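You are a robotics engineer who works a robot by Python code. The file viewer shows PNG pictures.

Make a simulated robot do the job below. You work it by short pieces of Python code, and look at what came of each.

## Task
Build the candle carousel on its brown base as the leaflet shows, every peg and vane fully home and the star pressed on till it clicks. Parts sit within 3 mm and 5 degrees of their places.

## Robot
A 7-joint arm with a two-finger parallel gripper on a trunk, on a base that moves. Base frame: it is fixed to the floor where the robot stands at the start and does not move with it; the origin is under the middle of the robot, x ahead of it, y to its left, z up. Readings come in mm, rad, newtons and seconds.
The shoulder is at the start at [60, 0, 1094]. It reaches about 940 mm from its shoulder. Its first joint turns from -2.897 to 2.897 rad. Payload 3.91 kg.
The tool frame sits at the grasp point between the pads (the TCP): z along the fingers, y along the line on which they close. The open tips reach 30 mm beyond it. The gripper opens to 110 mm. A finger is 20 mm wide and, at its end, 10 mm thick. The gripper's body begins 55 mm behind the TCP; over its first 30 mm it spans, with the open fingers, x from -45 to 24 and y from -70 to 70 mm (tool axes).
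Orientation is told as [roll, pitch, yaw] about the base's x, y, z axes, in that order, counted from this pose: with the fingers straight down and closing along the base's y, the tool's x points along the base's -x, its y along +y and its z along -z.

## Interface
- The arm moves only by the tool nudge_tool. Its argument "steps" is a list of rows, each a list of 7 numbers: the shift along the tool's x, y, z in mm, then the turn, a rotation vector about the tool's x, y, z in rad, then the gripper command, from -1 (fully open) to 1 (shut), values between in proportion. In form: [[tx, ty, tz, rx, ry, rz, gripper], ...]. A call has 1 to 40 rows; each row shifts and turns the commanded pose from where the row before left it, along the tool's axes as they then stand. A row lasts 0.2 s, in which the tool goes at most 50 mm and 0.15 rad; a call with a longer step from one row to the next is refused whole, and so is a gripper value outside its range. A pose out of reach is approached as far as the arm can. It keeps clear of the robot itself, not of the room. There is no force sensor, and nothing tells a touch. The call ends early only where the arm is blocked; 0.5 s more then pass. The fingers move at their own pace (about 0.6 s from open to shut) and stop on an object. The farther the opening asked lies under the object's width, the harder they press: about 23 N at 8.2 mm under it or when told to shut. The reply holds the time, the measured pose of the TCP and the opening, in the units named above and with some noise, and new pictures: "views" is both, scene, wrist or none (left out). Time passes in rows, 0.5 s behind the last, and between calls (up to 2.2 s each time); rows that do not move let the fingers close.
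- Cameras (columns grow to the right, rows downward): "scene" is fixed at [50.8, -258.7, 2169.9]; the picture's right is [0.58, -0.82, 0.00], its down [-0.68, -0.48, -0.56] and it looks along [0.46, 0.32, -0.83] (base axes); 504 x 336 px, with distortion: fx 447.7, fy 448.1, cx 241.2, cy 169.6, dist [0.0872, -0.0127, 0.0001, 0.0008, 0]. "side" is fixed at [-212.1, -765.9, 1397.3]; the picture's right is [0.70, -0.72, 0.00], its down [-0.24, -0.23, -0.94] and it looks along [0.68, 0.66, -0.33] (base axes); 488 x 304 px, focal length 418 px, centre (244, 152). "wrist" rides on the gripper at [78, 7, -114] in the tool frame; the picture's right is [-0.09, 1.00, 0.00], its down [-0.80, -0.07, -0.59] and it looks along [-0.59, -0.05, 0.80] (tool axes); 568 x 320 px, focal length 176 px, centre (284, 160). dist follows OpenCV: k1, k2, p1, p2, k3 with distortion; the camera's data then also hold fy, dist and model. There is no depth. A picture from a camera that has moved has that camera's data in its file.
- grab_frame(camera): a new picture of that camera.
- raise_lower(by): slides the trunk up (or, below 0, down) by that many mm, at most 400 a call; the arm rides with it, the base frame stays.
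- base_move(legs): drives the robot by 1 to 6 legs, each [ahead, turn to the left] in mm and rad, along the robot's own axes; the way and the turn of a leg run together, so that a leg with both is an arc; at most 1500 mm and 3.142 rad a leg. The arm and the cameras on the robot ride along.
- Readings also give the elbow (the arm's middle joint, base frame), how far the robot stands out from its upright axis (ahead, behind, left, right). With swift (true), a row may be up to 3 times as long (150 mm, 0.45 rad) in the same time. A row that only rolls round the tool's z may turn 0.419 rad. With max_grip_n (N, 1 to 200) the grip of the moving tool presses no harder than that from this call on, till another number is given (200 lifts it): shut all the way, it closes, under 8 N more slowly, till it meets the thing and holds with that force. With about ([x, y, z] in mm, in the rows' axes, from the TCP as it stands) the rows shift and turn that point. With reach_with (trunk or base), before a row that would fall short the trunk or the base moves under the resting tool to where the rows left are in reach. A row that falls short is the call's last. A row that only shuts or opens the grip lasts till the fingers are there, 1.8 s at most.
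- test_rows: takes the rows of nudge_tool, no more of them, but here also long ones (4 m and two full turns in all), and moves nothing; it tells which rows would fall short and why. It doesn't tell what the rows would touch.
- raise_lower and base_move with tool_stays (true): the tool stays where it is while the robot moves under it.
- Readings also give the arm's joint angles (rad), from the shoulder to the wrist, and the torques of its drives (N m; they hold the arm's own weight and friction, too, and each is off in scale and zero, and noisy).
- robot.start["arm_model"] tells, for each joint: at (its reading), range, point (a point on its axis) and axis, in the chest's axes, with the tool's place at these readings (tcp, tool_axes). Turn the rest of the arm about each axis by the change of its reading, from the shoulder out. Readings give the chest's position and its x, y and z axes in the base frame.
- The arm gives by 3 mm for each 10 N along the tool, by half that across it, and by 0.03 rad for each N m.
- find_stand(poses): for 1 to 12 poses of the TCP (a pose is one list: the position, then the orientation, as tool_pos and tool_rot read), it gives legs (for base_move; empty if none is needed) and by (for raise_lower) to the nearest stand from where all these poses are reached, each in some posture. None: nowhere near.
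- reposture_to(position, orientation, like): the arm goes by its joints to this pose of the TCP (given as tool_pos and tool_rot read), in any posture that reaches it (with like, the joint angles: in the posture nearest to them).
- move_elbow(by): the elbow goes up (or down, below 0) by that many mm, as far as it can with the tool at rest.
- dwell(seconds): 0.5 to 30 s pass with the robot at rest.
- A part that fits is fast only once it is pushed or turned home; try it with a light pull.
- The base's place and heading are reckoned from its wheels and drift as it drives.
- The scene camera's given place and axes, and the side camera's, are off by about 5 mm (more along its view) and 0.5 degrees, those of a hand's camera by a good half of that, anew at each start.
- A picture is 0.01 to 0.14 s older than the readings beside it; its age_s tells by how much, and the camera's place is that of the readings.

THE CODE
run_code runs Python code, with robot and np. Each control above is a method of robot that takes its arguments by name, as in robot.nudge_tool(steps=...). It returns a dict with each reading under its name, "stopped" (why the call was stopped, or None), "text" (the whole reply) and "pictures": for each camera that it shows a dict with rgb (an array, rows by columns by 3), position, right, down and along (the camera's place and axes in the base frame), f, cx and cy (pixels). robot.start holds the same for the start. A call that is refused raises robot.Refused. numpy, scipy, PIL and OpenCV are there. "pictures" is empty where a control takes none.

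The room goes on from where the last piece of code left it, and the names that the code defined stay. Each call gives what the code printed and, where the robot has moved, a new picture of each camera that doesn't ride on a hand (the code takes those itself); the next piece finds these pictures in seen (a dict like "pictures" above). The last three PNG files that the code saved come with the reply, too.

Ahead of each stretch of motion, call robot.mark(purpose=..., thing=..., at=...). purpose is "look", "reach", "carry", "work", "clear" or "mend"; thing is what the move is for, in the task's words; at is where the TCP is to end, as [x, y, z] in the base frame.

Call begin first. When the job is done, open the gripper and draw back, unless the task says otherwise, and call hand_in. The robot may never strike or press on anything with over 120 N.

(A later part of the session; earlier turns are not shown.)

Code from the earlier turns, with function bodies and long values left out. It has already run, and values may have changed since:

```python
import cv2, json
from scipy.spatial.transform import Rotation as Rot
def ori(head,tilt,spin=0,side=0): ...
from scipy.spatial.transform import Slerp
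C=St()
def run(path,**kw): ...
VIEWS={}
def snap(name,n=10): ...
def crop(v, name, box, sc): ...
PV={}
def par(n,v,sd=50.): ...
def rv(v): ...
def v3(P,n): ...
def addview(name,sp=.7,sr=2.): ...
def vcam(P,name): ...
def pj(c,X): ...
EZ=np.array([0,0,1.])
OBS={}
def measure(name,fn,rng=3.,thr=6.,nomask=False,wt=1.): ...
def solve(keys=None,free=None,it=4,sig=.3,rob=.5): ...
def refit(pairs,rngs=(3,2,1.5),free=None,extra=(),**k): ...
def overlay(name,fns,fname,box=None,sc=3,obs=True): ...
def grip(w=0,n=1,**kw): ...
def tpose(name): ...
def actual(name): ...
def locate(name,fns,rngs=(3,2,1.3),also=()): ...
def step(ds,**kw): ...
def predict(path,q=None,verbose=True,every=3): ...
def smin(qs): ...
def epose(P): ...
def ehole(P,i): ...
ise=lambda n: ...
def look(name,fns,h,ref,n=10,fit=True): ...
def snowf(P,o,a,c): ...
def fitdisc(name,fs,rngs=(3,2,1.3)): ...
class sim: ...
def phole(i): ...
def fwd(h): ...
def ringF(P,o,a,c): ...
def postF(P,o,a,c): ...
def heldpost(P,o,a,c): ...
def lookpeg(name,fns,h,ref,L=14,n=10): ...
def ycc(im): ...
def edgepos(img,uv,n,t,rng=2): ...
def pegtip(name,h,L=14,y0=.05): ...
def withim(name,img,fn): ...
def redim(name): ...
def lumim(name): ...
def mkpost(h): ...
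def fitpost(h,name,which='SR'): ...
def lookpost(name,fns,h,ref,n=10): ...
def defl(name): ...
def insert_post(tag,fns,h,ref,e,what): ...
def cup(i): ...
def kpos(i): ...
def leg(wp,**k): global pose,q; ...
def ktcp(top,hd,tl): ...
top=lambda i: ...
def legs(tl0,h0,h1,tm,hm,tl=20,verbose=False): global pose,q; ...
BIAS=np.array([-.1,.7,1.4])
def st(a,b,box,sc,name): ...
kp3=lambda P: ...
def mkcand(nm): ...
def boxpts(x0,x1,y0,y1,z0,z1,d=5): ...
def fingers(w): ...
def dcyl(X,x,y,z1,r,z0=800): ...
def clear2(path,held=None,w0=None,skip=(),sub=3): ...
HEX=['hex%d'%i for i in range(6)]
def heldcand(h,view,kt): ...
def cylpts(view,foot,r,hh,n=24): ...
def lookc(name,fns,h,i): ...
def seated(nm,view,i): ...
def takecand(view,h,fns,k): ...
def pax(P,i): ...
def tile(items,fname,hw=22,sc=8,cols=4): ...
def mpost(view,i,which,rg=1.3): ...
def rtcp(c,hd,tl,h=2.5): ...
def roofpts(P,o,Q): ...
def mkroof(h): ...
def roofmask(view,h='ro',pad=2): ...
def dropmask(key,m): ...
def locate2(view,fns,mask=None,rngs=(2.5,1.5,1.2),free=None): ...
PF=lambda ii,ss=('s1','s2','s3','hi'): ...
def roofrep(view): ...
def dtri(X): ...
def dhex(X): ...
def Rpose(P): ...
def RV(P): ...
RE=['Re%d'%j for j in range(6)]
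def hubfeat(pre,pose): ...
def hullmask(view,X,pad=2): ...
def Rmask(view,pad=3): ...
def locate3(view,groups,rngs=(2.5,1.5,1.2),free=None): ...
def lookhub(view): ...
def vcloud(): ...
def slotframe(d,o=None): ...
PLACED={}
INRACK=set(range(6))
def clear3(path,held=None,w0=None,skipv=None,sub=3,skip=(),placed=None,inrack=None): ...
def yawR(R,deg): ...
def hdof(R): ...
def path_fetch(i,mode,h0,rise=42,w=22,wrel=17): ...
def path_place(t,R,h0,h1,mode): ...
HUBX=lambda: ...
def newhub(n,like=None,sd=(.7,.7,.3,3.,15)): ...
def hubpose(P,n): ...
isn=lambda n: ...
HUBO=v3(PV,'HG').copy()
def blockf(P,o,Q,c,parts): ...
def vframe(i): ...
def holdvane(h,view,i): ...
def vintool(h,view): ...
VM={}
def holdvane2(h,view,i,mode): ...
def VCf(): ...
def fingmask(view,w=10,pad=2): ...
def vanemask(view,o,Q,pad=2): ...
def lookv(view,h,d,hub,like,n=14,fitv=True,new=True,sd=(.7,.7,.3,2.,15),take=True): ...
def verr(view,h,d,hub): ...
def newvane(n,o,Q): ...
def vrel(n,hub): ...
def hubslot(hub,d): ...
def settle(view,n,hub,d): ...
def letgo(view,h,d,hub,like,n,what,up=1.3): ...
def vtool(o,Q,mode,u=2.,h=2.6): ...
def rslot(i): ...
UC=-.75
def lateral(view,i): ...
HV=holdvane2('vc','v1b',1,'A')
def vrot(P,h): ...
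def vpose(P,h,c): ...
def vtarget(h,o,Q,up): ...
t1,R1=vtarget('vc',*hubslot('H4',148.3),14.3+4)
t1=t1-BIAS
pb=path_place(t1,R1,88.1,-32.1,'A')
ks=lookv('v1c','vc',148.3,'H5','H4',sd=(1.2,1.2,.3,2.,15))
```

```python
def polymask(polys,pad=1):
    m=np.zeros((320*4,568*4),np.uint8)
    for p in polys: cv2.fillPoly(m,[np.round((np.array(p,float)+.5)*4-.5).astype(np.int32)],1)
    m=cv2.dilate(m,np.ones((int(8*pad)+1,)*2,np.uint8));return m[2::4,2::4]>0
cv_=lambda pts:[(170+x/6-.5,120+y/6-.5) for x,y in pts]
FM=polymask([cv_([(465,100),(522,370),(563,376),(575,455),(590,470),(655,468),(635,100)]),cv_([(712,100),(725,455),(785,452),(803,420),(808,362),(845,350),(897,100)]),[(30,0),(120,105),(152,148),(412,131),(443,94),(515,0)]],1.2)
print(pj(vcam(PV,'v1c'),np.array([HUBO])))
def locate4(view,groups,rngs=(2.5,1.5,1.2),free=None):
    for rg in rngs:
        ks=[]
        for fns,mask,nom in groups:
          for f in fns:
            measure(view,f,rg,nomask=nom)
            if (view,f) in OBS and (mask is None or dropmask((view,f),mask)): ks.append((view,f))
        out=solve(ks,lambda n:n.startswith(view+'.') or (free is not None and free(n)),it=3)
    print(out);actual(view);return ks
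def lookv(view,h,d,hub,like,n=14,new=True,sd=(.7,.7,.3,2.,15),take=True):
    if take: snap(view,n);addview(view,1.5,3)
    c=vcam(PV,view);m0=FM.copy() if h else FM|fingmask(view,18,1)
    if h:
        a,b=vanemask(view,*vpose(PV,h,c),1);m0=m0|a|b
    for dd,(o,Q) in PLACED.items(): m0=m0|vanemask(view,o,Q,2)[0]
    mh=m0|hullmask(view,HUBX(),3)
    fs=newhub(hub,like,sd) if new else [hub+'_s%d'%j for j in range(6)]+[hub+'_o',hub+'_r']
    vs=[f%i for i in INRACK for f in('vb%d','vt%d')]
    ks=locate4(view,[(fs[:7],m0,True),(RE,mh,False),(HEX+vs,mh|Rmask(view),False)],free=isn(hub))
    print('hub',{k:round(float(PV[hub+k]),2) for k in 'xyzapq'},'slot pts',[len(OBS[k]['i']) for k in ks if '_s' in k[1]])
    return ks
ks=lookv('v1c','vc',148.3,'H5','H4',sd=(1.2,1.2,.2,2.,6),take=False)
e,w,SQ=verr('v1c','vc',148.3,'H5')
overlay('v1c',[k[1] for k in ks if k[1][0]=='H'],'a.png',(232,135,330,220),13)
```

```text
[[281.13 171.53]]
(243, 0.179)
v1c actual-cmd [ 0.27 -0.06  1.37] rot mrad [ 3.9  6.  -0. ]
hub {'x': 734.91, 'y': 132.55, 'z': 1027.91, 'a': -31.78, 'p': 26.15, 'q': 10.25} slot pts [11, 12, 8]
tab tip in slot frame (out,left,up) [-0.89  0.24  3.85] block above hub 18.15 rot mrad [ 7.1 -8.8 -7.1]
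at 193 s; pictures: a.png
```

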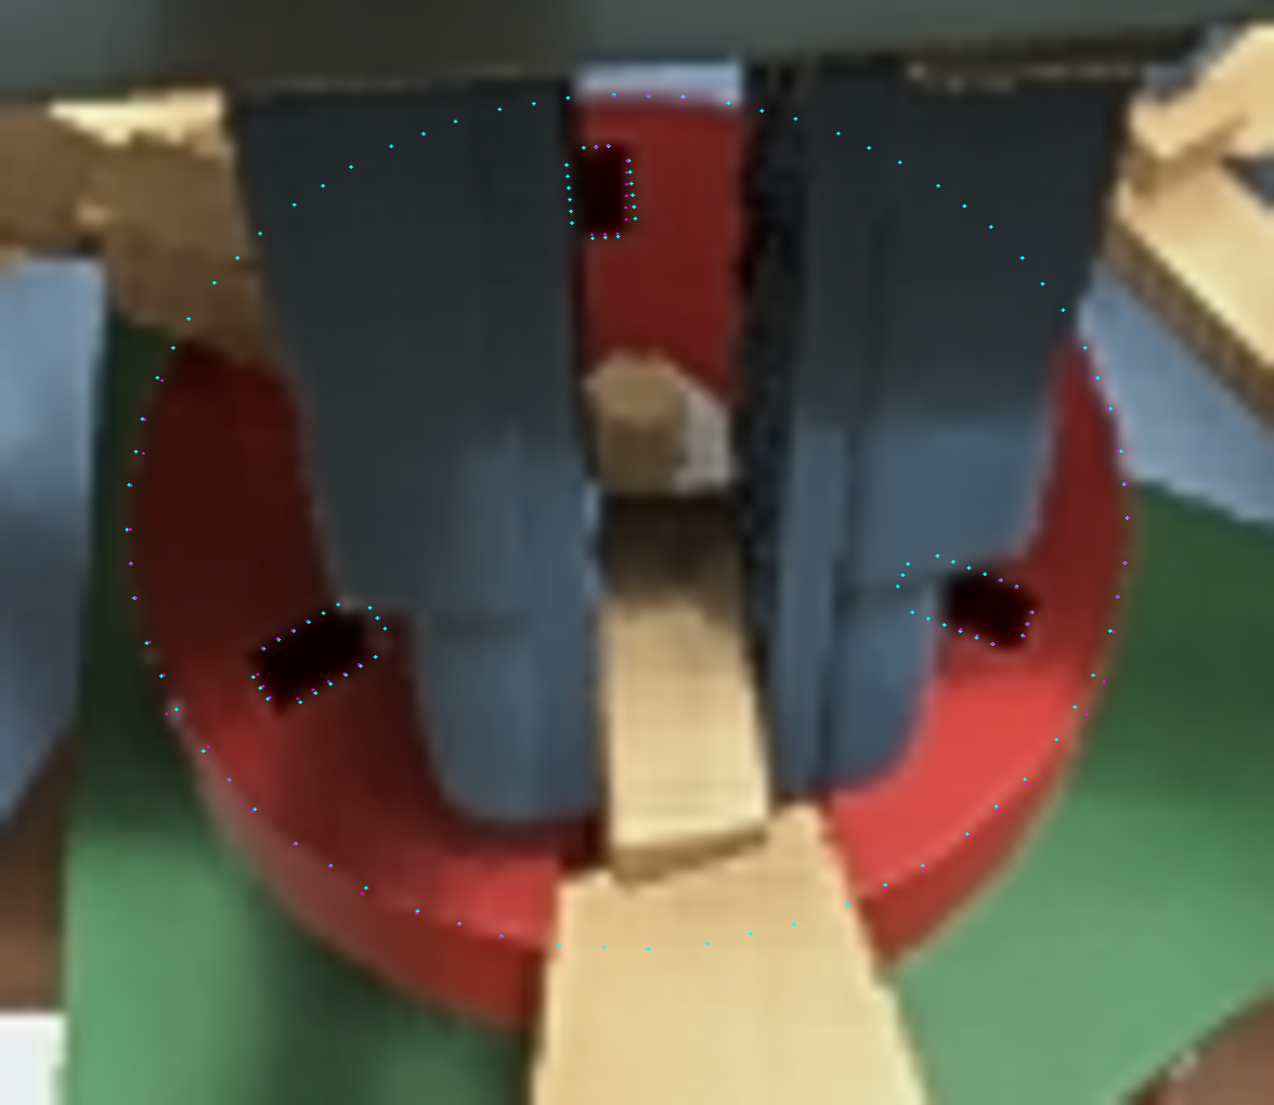

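```python
d=SQ@np.array([.85,-.3,-2.6]);step([d*.6,d])
ks=lookv('v1d','vc',148.3,'H6','H5',sd=(.3,.3,.15,.3,5))
e,w,SQ=verr('v1d','vc',148.3,'H6')
```

```text
t 193.5 cmd [ 709.99  149.46 1075.22] meas-cmd [ 1.61 -0.56  0.38] fk-cmd [ 0.05 -0.23  1.34] drot(mrad) [4. 7. 1.] w 9.1 stop None
   q [-0.059, 0.424, 0.319, 1.702, -0.141, 1.079, 0.984] tau [-0.45, -17.74, 0.37, -7.68, 0.04, -0.09, 0.08] chest [175.9, 0.2, 1094.8]
(242, 0.178)
v1d actual-cmd [1.18 0.36 1.54] rot mrad [ 4.3  6.5 -0.4]
hub {'x': 734.97, 'y': 132.44, 'z': 1027.93, 'a': -31.75, 'p': 25.68, 'q': 5.09} slot pts [12, 12, 7]
tab tip in slot frame (out,left,up) [-0.44 -0.97  1.36] block above hub 15.66 rot mrad [11.6 -7.2 -8.2]
at 193 s; pictures: scene, side
```

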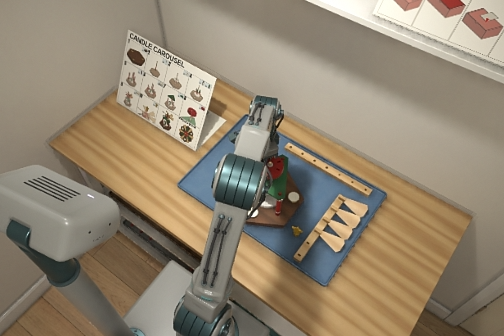

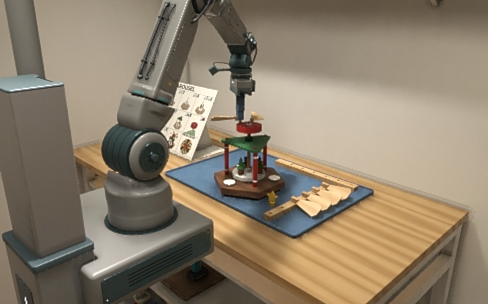

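```python
d=SQ@np.array([.23,.72,0]);n_=SQ[:,2]
step([d-n_*.2,d-n_*2,d-n_*3.9])
ks=lookv('v1e','vc',148.3,'H7','H6',sd=(.6,.6,.15,.8,15))
e,w,SQ=verr('v1e','vc',148.3,'H7')
overlay('v1e',[k[1] for k in ks if k[1][0]=='H'],'a.png',(232,135,330,220),13)
```

```text
t 194.3 cmd [ 709.31  148.95 1071.34] meas-cmd [ 1.49 -0.85  1.76] fk-cmd [-0.84 -0.26  1.37] drot(mrad) [4. 7. 1.] w 9.1 stop None
   q [-0.059, 0.424, 0.318, 1.714, -0.141, 1.066, 0.984] tau [-0.02, -17.6, 0.48, -7.53, 0.13, -0.15, 0.05] chest [175.9, -0.0, 1094.8]
(235, 0.172)
v1e actual-cmd [0.64 0.11 1.21] rot mrad [4.9 6.5 0.1]
hub {'x': 734.82, 'y': 132.2, 'z': 1027.95, 'a': -31.47, 'p': 11.88, 'q': -9.88} slot pts [12, 10, 4]
tab tip in slot frame (out,left,up) [ 0.12 -0.18 -2.79] block above hub 11.51 rot mrad [ 31.1 -11.3 -12.8]
at 194 s; pictures: scene, side, a.png
```

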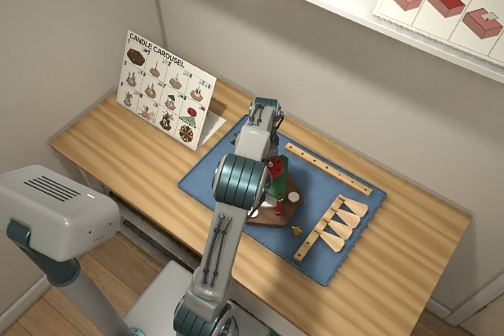

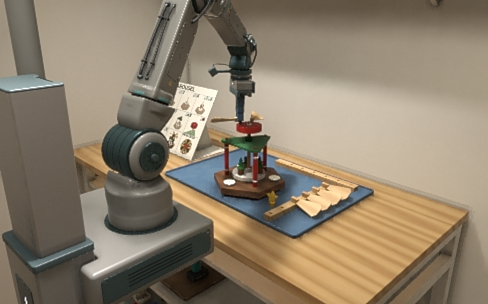

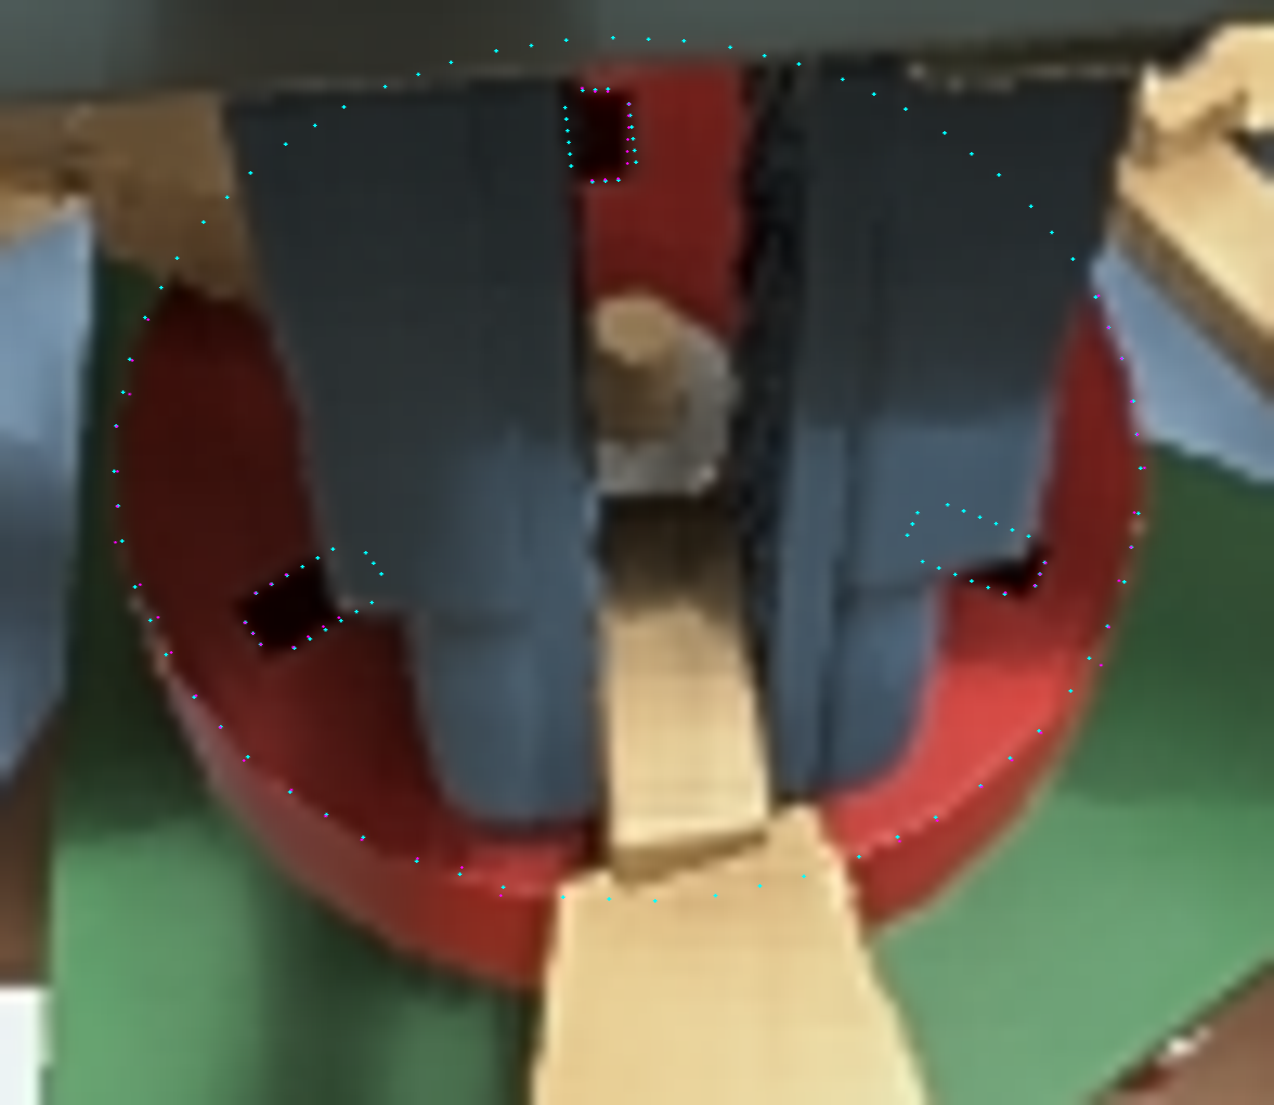

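```python
HC0=np.array([734.5,132.1,1027.85]);HA0=-31.88
def seatpath(h,d,err,depth,press=2.2):
    t,R=vtarget(h,*slotframe(d,HC0),-press);t=t-err
    sl=Slerp([0,1],Rot.from_matrix([C.R,R]));fr=[.2,.48,.74,.9,1.];dz=t[2]-C.p[2];lat=(t-C.p)*[1,1,0]
    print('lateral',lat,'down',dz,'turn',(Rot.from_matrix(R@C.R.T).as_rotvec()*1e3).round(0))
    return [(C.p+EZ*dz*f+lat*min(1,f*1.25),sl(min(1,f*1.25)).as_matrix(),C.g) for f in fr]
pa=seatpath('vc',HA0+180,np.array([.7,.2,1.3]),0)
robot.mark(purpose='work',thing='press vane 2 home',at=[float(x) for x in pa[-1][0]])
run(pa)
ks=lookv('v1f','vc',148.3,'H8','H6',sd=(1,1,.15,1.5,30))
e,w,SQ=verr('v1f','vc',148.3,'H8')
overlay('v1f',[k[1] for k in ks if k[1][0]=='H'],'a.png',(222,125,340,220),11)
```

```text
lateral [-2.03 -0.73 -0.  ] down -14.359838533237962 turn [ 16. -31.   6.]
t 195.5 cmd [ 707.28  148.22 1056.98] meas-cmd [ 1.32 -0.02  2.82] fk-cmd [ 0.16 -0.16  3.2 ] drot(mrad) [ 0.  1. -4.] w 9.1 stop None
   q [-0.058, 0.419, 0.314, 1.761, -0.147, 0.988, 0.988] tau [-0.64, -16.25, 0.34, -6.32, 0.02, -0.26, 0.07] chest [175.6, -0.0, 1094.9]
(212, 0.171)
v1f actual-cmd [1.36 0.85 3.24] rot mrad [-0.   3.7 -4.4]
hub {'x': 734.93, 'y': 133.12, 'z': 1028.04, 'a': -30.89, 'p': -10.52, 'q': -2.99} slot pts [3, 8, 3]
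tab tip in slot frame (out,left,up) [ -0.1   -0.11 -14.53] block above hub -0.22 rot mrad [ 10.  -10.6 -21.7]
at 196 s; pictures: scene, side, a.png
```

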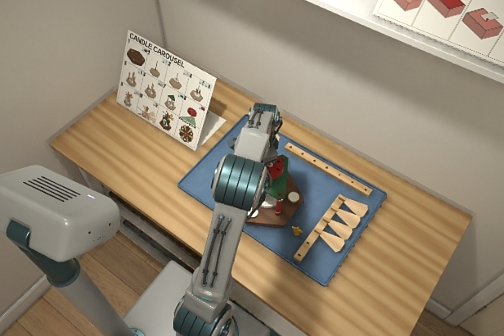

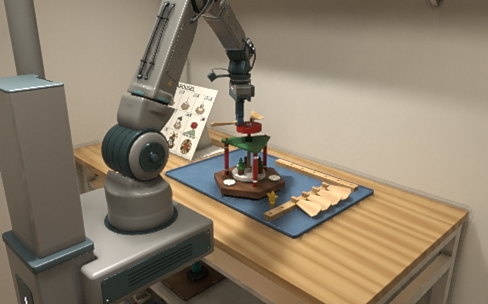

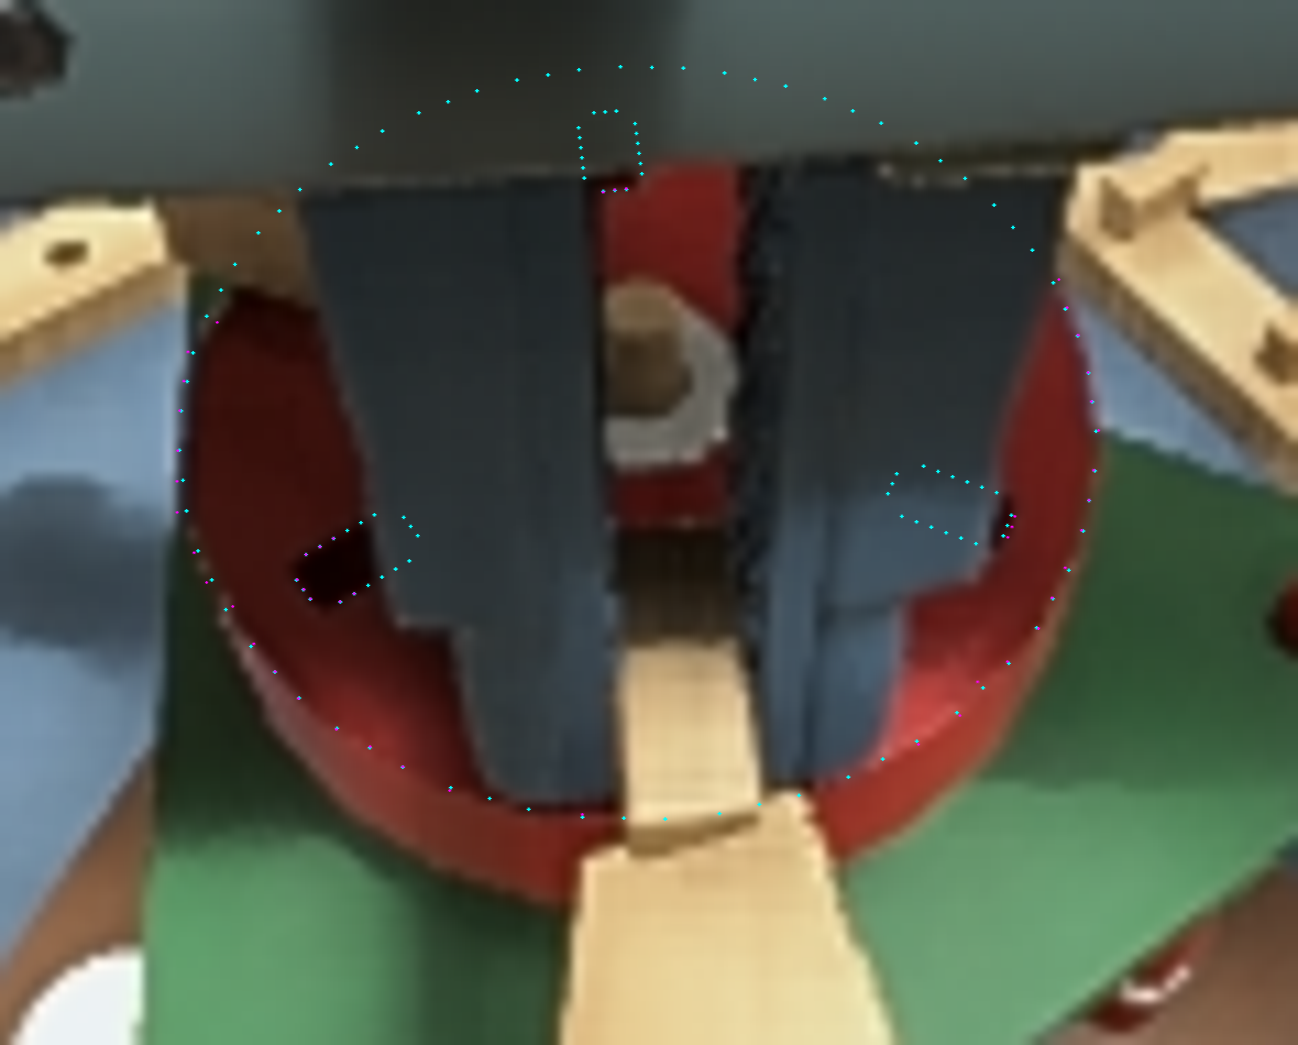

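```python
ks,fs=letgo('v1g','vc',148.3,'H9','H8','Wb','vane 2',up=1.8)
overlay('v1g',[k[1] for k in ks if k[1][0]=='H']+fs,'a.png',(210,125,360,320),6)
pa=path_fetch(2,'B',-31.9,wrel=18);predict(pa);clear3(pa,skipv=2)
```

```text
t 196.3 cmd [ 707.28  148.22 1058.78] meas-cmd [ 1.52 -0.42  0.32] fk-cmd [0.04 0.31 1.65] drot(mrad) [ 0.  1. -4.] w 18.1 stop None
   q [-0.059, 0.417, 0.314, 1.763, -0.147, 0.986, 0.988] tau [-0.02, -17.54, 0.5, -7.72, 0.12, -0.11, 0.02] chest [175.9, -0.0, 1094.8]
(160, 0.134)
v1g actual-cmd [1.32 0.8  1.21] rot mrad [ 0.6  3.4 -4.5]
hub {'x': 734.93, 'y': 133.12, 'z': 1028.04, 'a': -30.89, 'p': -10.52, 'q': -2.99} slot pts []
Wb dir 148.0 in slot frame [-0.23  0.1   0.77] rot mrad [ 14.  56. -19.]
rows 17 end q [0.21 0.74 0.04 1.88 0.05 0.52 1.39] elbow [ 517.  -57. 1348.] 
 margin [2.64 1.32 2.24 0.68 2.72 0.93 1.61] max step [0.04 0.08 0.04 0.04 0.02 0.1  0.06] 
 clear(arm,hand) {'spindle': (158, 82), 'tree1': (191, 104), 'snow': (229, 140), 'tree2': (165, 73), 'P0': (186, 117), 'P2': (113, 39), 'P1': (237, 147)}
  clear {'fing/slot148': 2.9, 'fing/hub': 4.4, 'fing/spindle': 17.2, 'fing/v3': 23.1, 'fing/star': 24.2, 'body/roof': 24.8}
at 196 s; pictures: scene, side, a.png
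```

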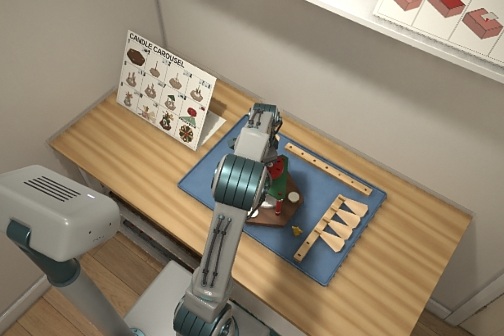

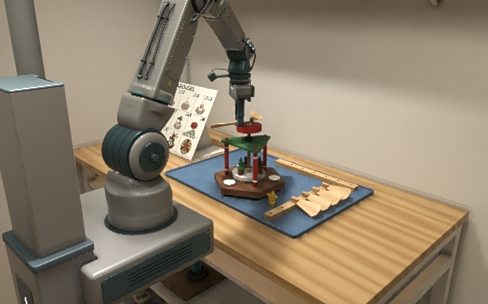

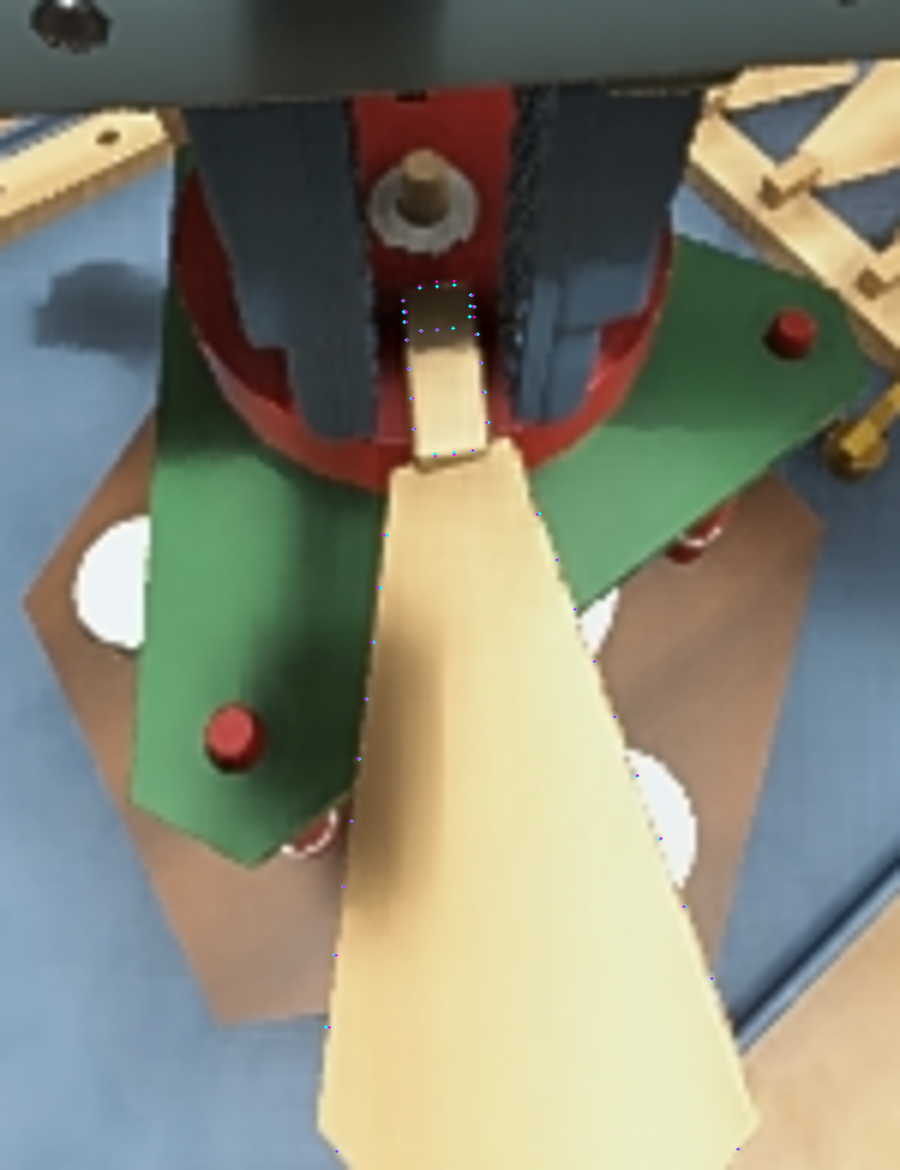

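```python
def rackfeats(i,own):
    fs=[f%j for j in INRACK if (own or j!=i) and abs(j-i)<=3 for f in('vt%d','ve%d','vi%d','vB%d')]
    fs+=['nsl%d'%j for j in range(6) if j not in INRACK and j!=i]+['nl','nlb','nr']
    return fs
def fetch(i,pa,view,what):
    robot.mark(purpose='reach',thing=what,at=[float(x) for x in pa[-1][0]])
    run(pa);snap(view,12);addview(view,1.5,3)
    fs=rackfeats(i,True);locate(view,fs);dl=lateral(view,i)
    overlay(view,fs,'a.png',(60,110,510,320),4);return dl
dl=fetch(2,pa,'v2a','vane 3')
```

```text
t 200.1 cmd [720.26 -75.15 857.35] meas-cmd [ 0.34 -1.35 -0.15] fk-cmd [-1.91  0.05  0.19] drot(mrad) [-4.  1.  0.] w 22.3 stop None
   q [0.195, 0.744, 0.026, 1.885, 0.063, 0.522, 1.377] tau [-0.24, -21.35, -0.37, -4.74, 0.19, -0.11, 0.04] chest [176.0, -0.1, 1094.6]
v2a actual-cmd [-0.88  0.41  0.54] rot mrad [0.4 0.3 0.8]
vane in tool before closing [ 2.35  0.78 31.76]
at 200 s; pictures: scene, side, a.png
```

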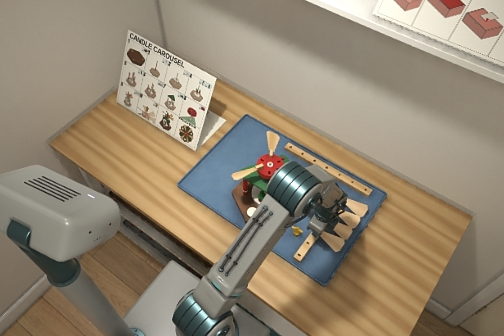

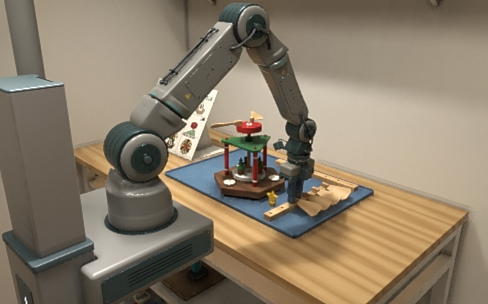

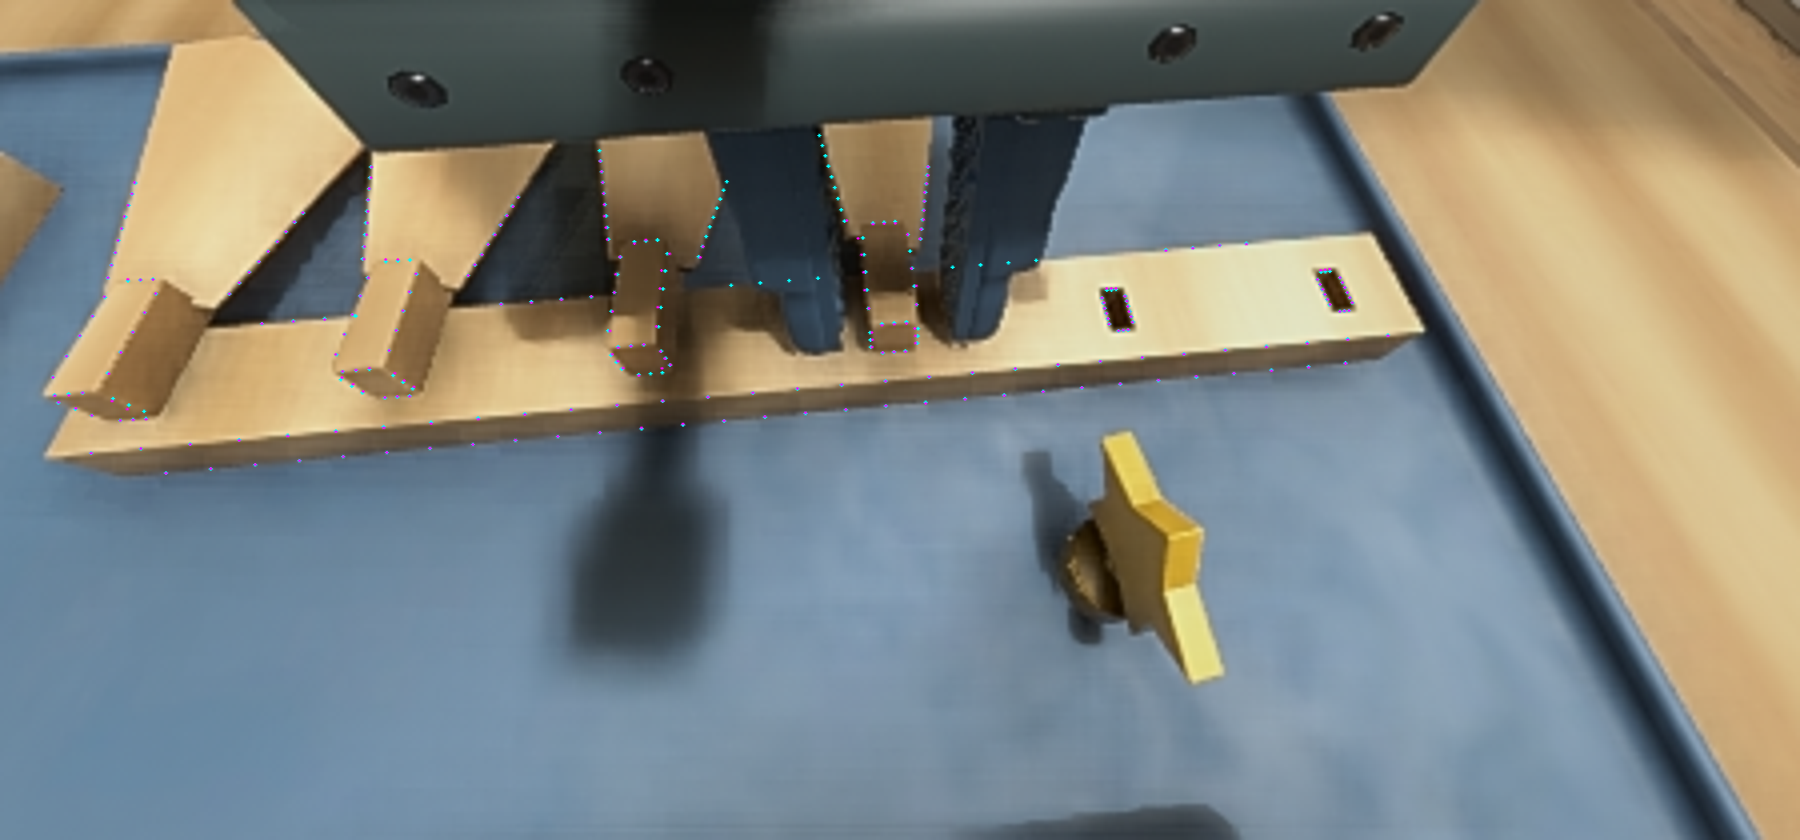

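```python
ERR=np.array([.8,.25,1.2])
def takevane(i,h,view):
    grip(0);snap(view,12);addview(view,1.5,3);locate(view,rackfeats(i,False))
    HV=holdvane2(h,view,i,'B');INRACK.discard(i);par(h+'r',0,3);par(h+'w',0,3);par(h+'y',.12,.1)
    return HV
def fittab(view,h,fs='EST'):
    for it in range(2):
        ks=[]
        for f in fs:
            withim(view,lumim(view),lambda:measure(view,'!'+h+f,1.2,nomask=True))
            if (view,'!'+h+f) in OBS: ks.append((view,'!'+h+f))
        out=solve(ks,lambda n:n in(h+'x',h+'y',h+'z',h+'p'),it=3)
    print(out,{k:round(float(PV[h+k]),2) for k in 'xyzp'})
def guesshub(n,x,y,a,p,q):
    for k,v_ in zip('xyzapq',(x,y,1027.9,a,p,q)): par(n+k,v_,1)
HV=takevane(2,'Gc','v2b')
guesshub('HX',734.5,133.0,-31.6,0,25)
t1,R1=vtarget('Gc',*hubslot('HX',-31.7),14.3+4);t1=t1-ERR
pb=path_place(t1,R1,-91.9,-31.6,'B');predict(pb);clear3(pb,HV,10)
if 7<C.last['gripper_width']<11:
    robot.mark(purpose='carry',thing='vane 3',at=[float(x) for x in t1-EZ*18.3])
    run(pb)
    ks=lookv('v2c','Gc',-31.7,'Ha','HX',sd=(1.5,1.5,.2,2.,20));fittab('v2c','Gc')
    e,w,SQ=verr('v2c','Gc',-31.7,'Ha')
    overlay('v2c',[k[1] for k in ks]+['!GcE','!GcS','!GcT'],'a.png',(170,150,420,320),6)
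    crop(VIEWS['v2c'],'b.png',(268,182,300,214),24)
```

```text
t 200.7 cmd [720.26 -75.15 857.35] meas-cmd [ 0.54 -1.35  0.85] fk-cmd [-1.55 -0.04  1.17] drot(mrad) [-4. -1.  0.] w 8.8 stop None
   q [0.195, 0.742, 0.026, 1.885, 0.063, 0.522, 1.377] tau [0.36, -19.9, -0.57, -4.38, 0.14, 0.02, 0.02] chest [175.9, -0.1, 1094.6]
v2b actual-cmd [-0.54  0.33  1.24] rot mrad [-1.  -1.4  0.6]
in tool [ 2.42  0.38 32.45] rot [1.4 0.9 0.7]
rows 16 end q [-0.03  0.5   0.28  1.57 -0.18  1.1   0.91] elbow [ 451.   17. 1410.] 
 margin [2.63 1.33 2.28 0.68 2.69 0.85 1.63] max step [0.06 0.08 0.04 0.06 0.04 0.1  0.07] 
 clear(arm,hand) {'spindle': (159, 92), 'tree1': (194, 106), 'snow': (231, 142), 'tree2': (168, 76), 'P0': (188, 117), 'P2': (115, 39), 'P1': (238, 168)}
  clear {'held/hub': 1.8, 'fing/slot28': 7.6, 'held/slot28': 14.8, 'held/spindle': 16.6, 'fing/spindle': 17.7, 'fing/hub': 19.9, 'held/v3': 22.9}
t 204.3 cmd [ 761.86  116.56 1077.88] meas-cmd [ 1.94 -0.36  1.62] fk-cmd [ 0.31 -0.1   1.24] drot(mrad) [ 5.  8. -5.] w 8.8 stop None
   q [-0.014, 0.508, 0.298, 1.557, -0.182, 1.114, 0.916] tau [0.16, -19.95, 0.77, -7.59, 0.13, -0.15, 0.06] chest [176.0, -0.0, 1094.8]
(270, 0.131)
v2c actual-cmd [0.93 0.56 1.83] rot mrad [ 3.5  4.  -5. ]
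hub {'x': 734.19, 'y': 132.75, 'z': 1028.0, 'a': -31.91, 'p': 3.88, 'q': 30.89} slot pts [3, 18, 17, 18]
(19, 0.285) {'x': 2.43, 'y': 0.25, 'z': 32.56, 'p': -2.72}
tab tip in slot frame (out,left,up) [-0.09  1.    4.47] block above hub 18.76 rot mrad [7.8 1.5 0.4]
at 204 s; pictures: scene, side, a.png, b.png
```

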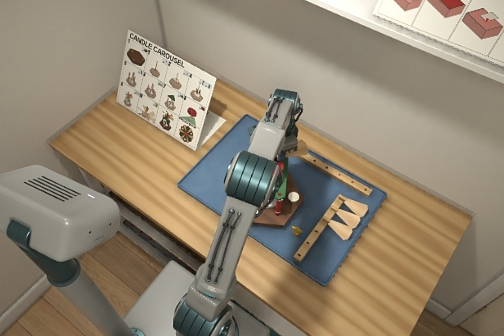

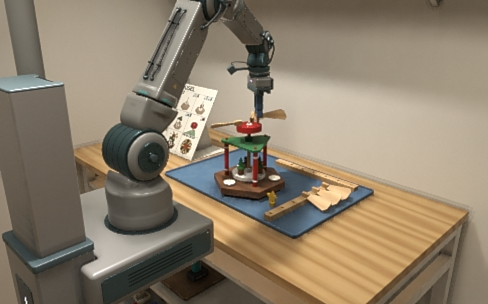

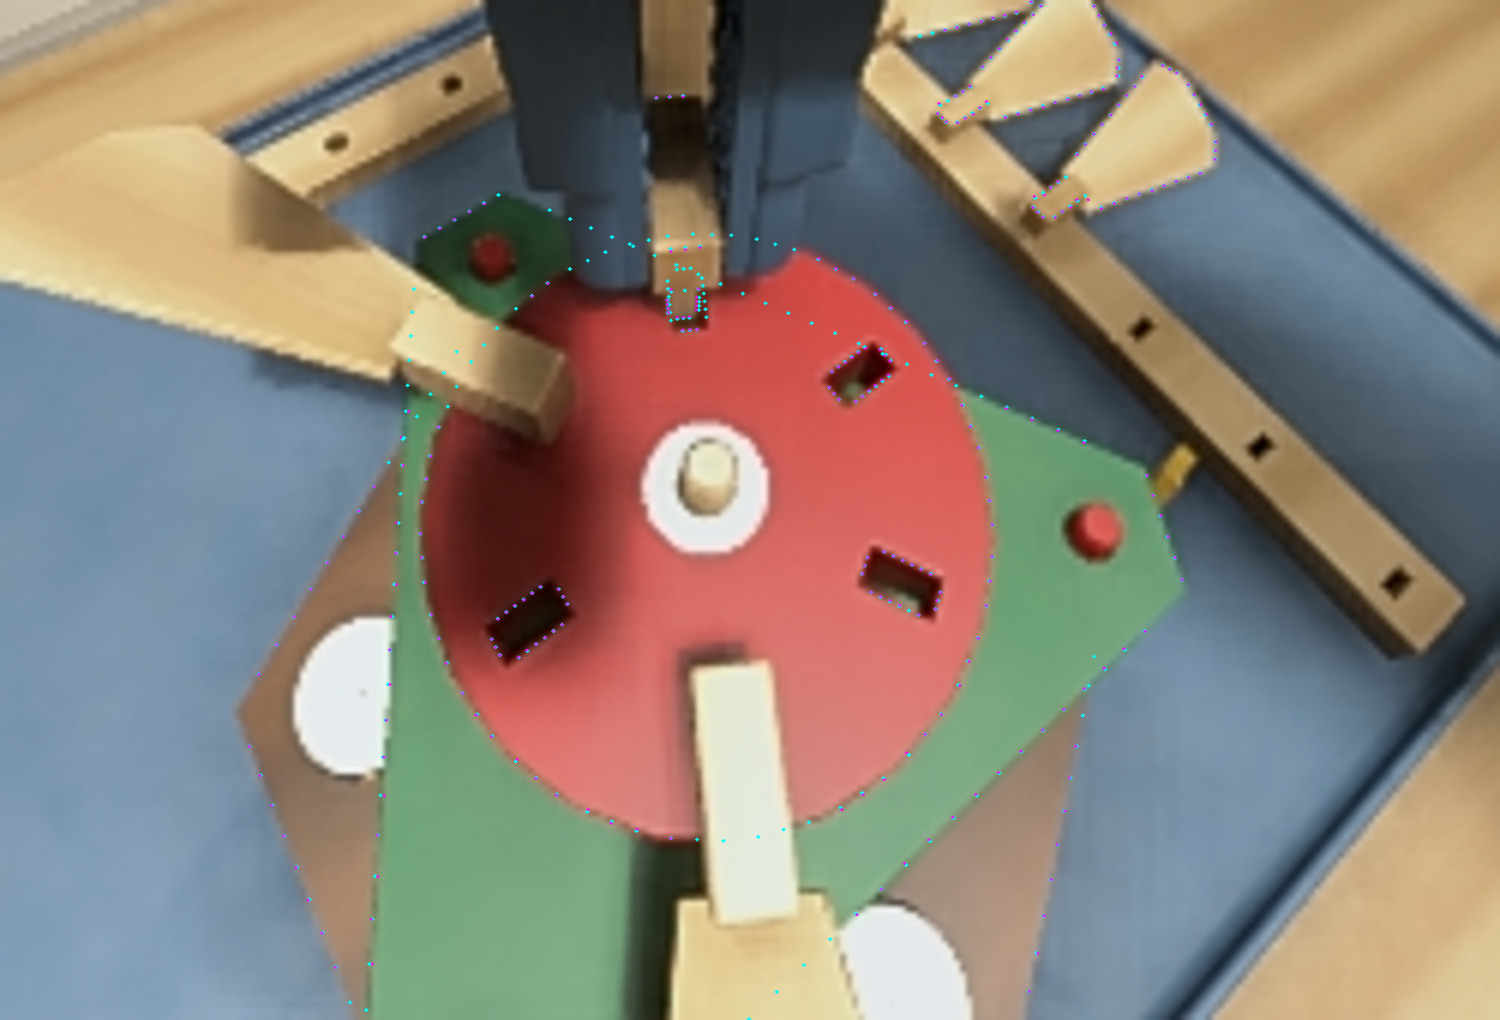

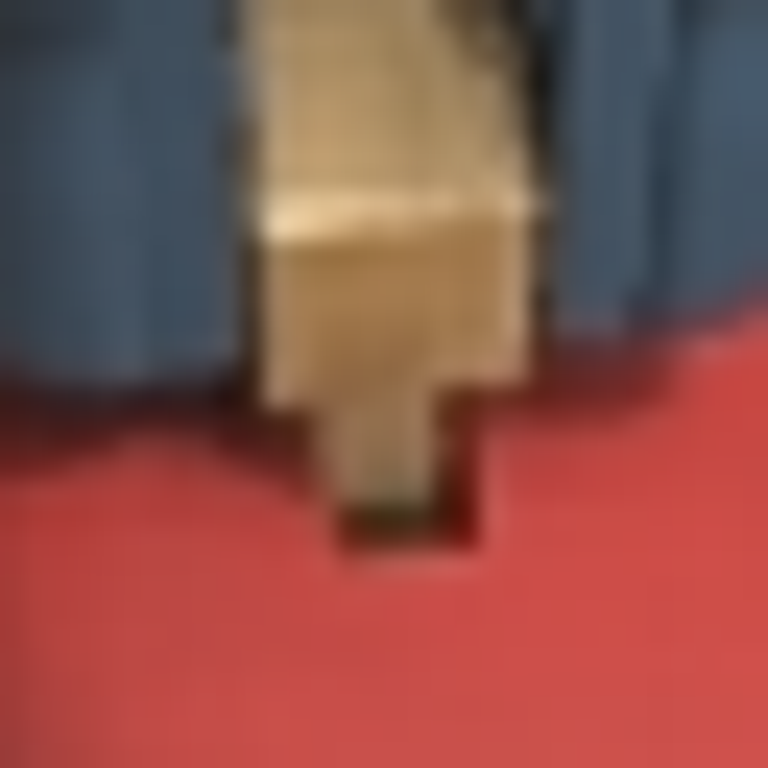

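```python
def aerr(view): p,R=tpose(view);return p-VIEWS[view]['cp']
def enter(view,h,d,hub,mean,k=.65,depth=2.6):
    e,w,SQ=verr(view,h,d,hub);x=(aerr(view)-mean)*k;x[2]*=.5;e=e-SQ.T@x
    lat=-SQ[:,0]*e[0]-SQ[:,1]*e[1];n_=SQ[:,2];print('expected offset',e)
    hs=[max(e[2]-2.,.3),e[2]-.2,e[2]+depth] if e[2]>2.5 else [.2,e[2]+.3,e[2]+depth]
    step([lat-n_*z for z in hs])
enter('v2c','Gc',-31.7,'Ha',np.array([.85,.3,1.3]))
ks=lookv('v2d','Gc',-31.7,'Hb','Ha',sd=(1,1,.2,1.,20))
e,w,SQ=verr('v2d','Gc',-31.7,'Hb')
crop(VIEWS['v2d'],'b.png',(268,182,300,214),24)
```

```text
tab tip in slot frame (out,left,up) [-0.09  1.    4.47] block above hub 18.76 rot mrad [7.8 1.5 0.4]
expected offset [-0.05  0.84  4.29]
t 205.1 cmd [ 761.44  115.61 1071.02] meas-cmd [ 2.26 -0.31  1.18] fk-cmd [-0.44  0.87  1.92] drot(mrad) [ 6.  5. -5.] w 8.8 stop None
   q [-0.014, 0.511, 0.297, 1.571, -0.183, 1.096, 0.918] tau [-0.23, -19.29, 0.58, -7.65, 0.08, -0.16, 0.07] chest [175.9, -0.0, 1094.8]
(263, 0.143)
v2d actual-cmd [0.65 0.85 2.24] rot mrad [ 3.9  2.8 -5.7]
hub {'x': 734.14, 'y': 132.73, 'z': 1028.02, 'a': -31.97, 'p': 6.0, 'q': 26.28} slot pts [18, 15, 18]
tab tip in slot frame (out,left,up) [-0.34  0.37 -1.9 ] block above hub 12.4 rot mrad [ 6.  -3.5  0.7]
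at 205 s; pictures: scene, side, b.png
```

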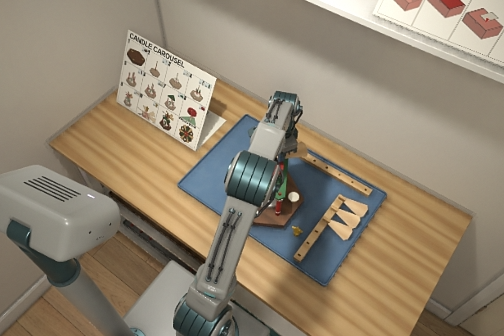

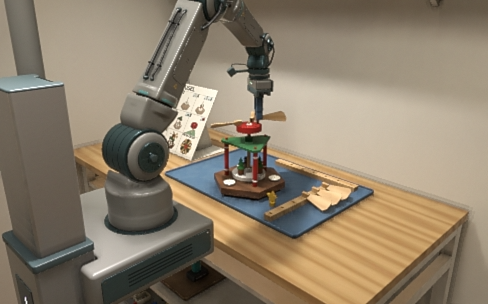

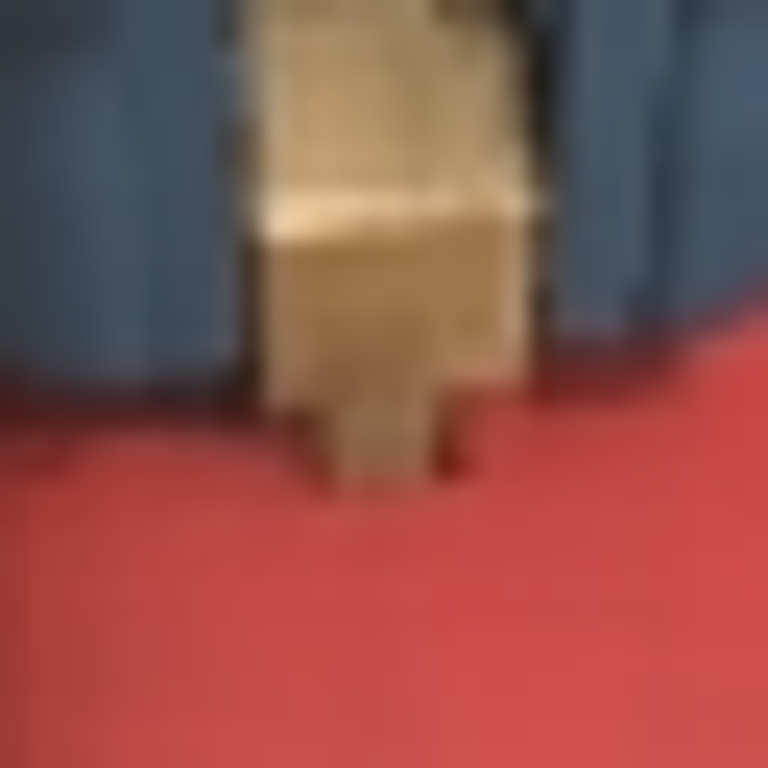

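```python
def seat(h,d,view,hub,like,what,err):
    pa=seatpath(h,d,np.array(err),0)
    robot.mark(purpose='work',thing='press %s home'%what,at=[float(x) for x in pa[-1][0]])
    run(pa)
    ks=lookv(view,h,d,hub,like,sd=(1,1,.15,1.5,30))
    return ks,verr(view,h,d,hub)
ks,_=seat('Gc',HA0,'v2e','Hc','Hb','vane 3',(.85,.5,1.5))
overlay('v2e',[k[1] for k in ks if k[1][0]=='H'],'a.png',(200,150,380,300),7)
```

```text
lateral [ 0.34 -1.79 -0.  ] down -14.313001291506907 turn [27.  3. -5.]
t 206.3 cmd [ 761.77  113.82 1056.71] meas-cmd [ 2.73 -0.22  2.79] fk-cmd [ 0.22 -0.14  3.41] drot(mrad) [-3.  5.  0.] w 8.8 stop None
   q [0.0, 0.525, 0.298, 1.588, -0.169, 1.061, 0.902] tau [-0.78, -18.13, 0.62, -6.64, 0.16, -0.12, 0.09] chest [175.7, -0.0, 1094.8]
(257, 0.16)
v2e actual-cmd [0.71 0.96 3.45] rot mrad [-3.3  3.9 -0.9]
hub {'x': 734.55, 'y': 132.51, 'z': 1028.06, 'a': -32.1, 'p': 24.41, 'q': -5.27} slot pts [18, 18, 17]
tab tip in slot frame (out,left,up) [  0.12  -0.04 -14.05] block above hub 0.26 rot mrad [  3.6 -21.9   2.9]
at 206 s; pictures: scene, side, a.png
```

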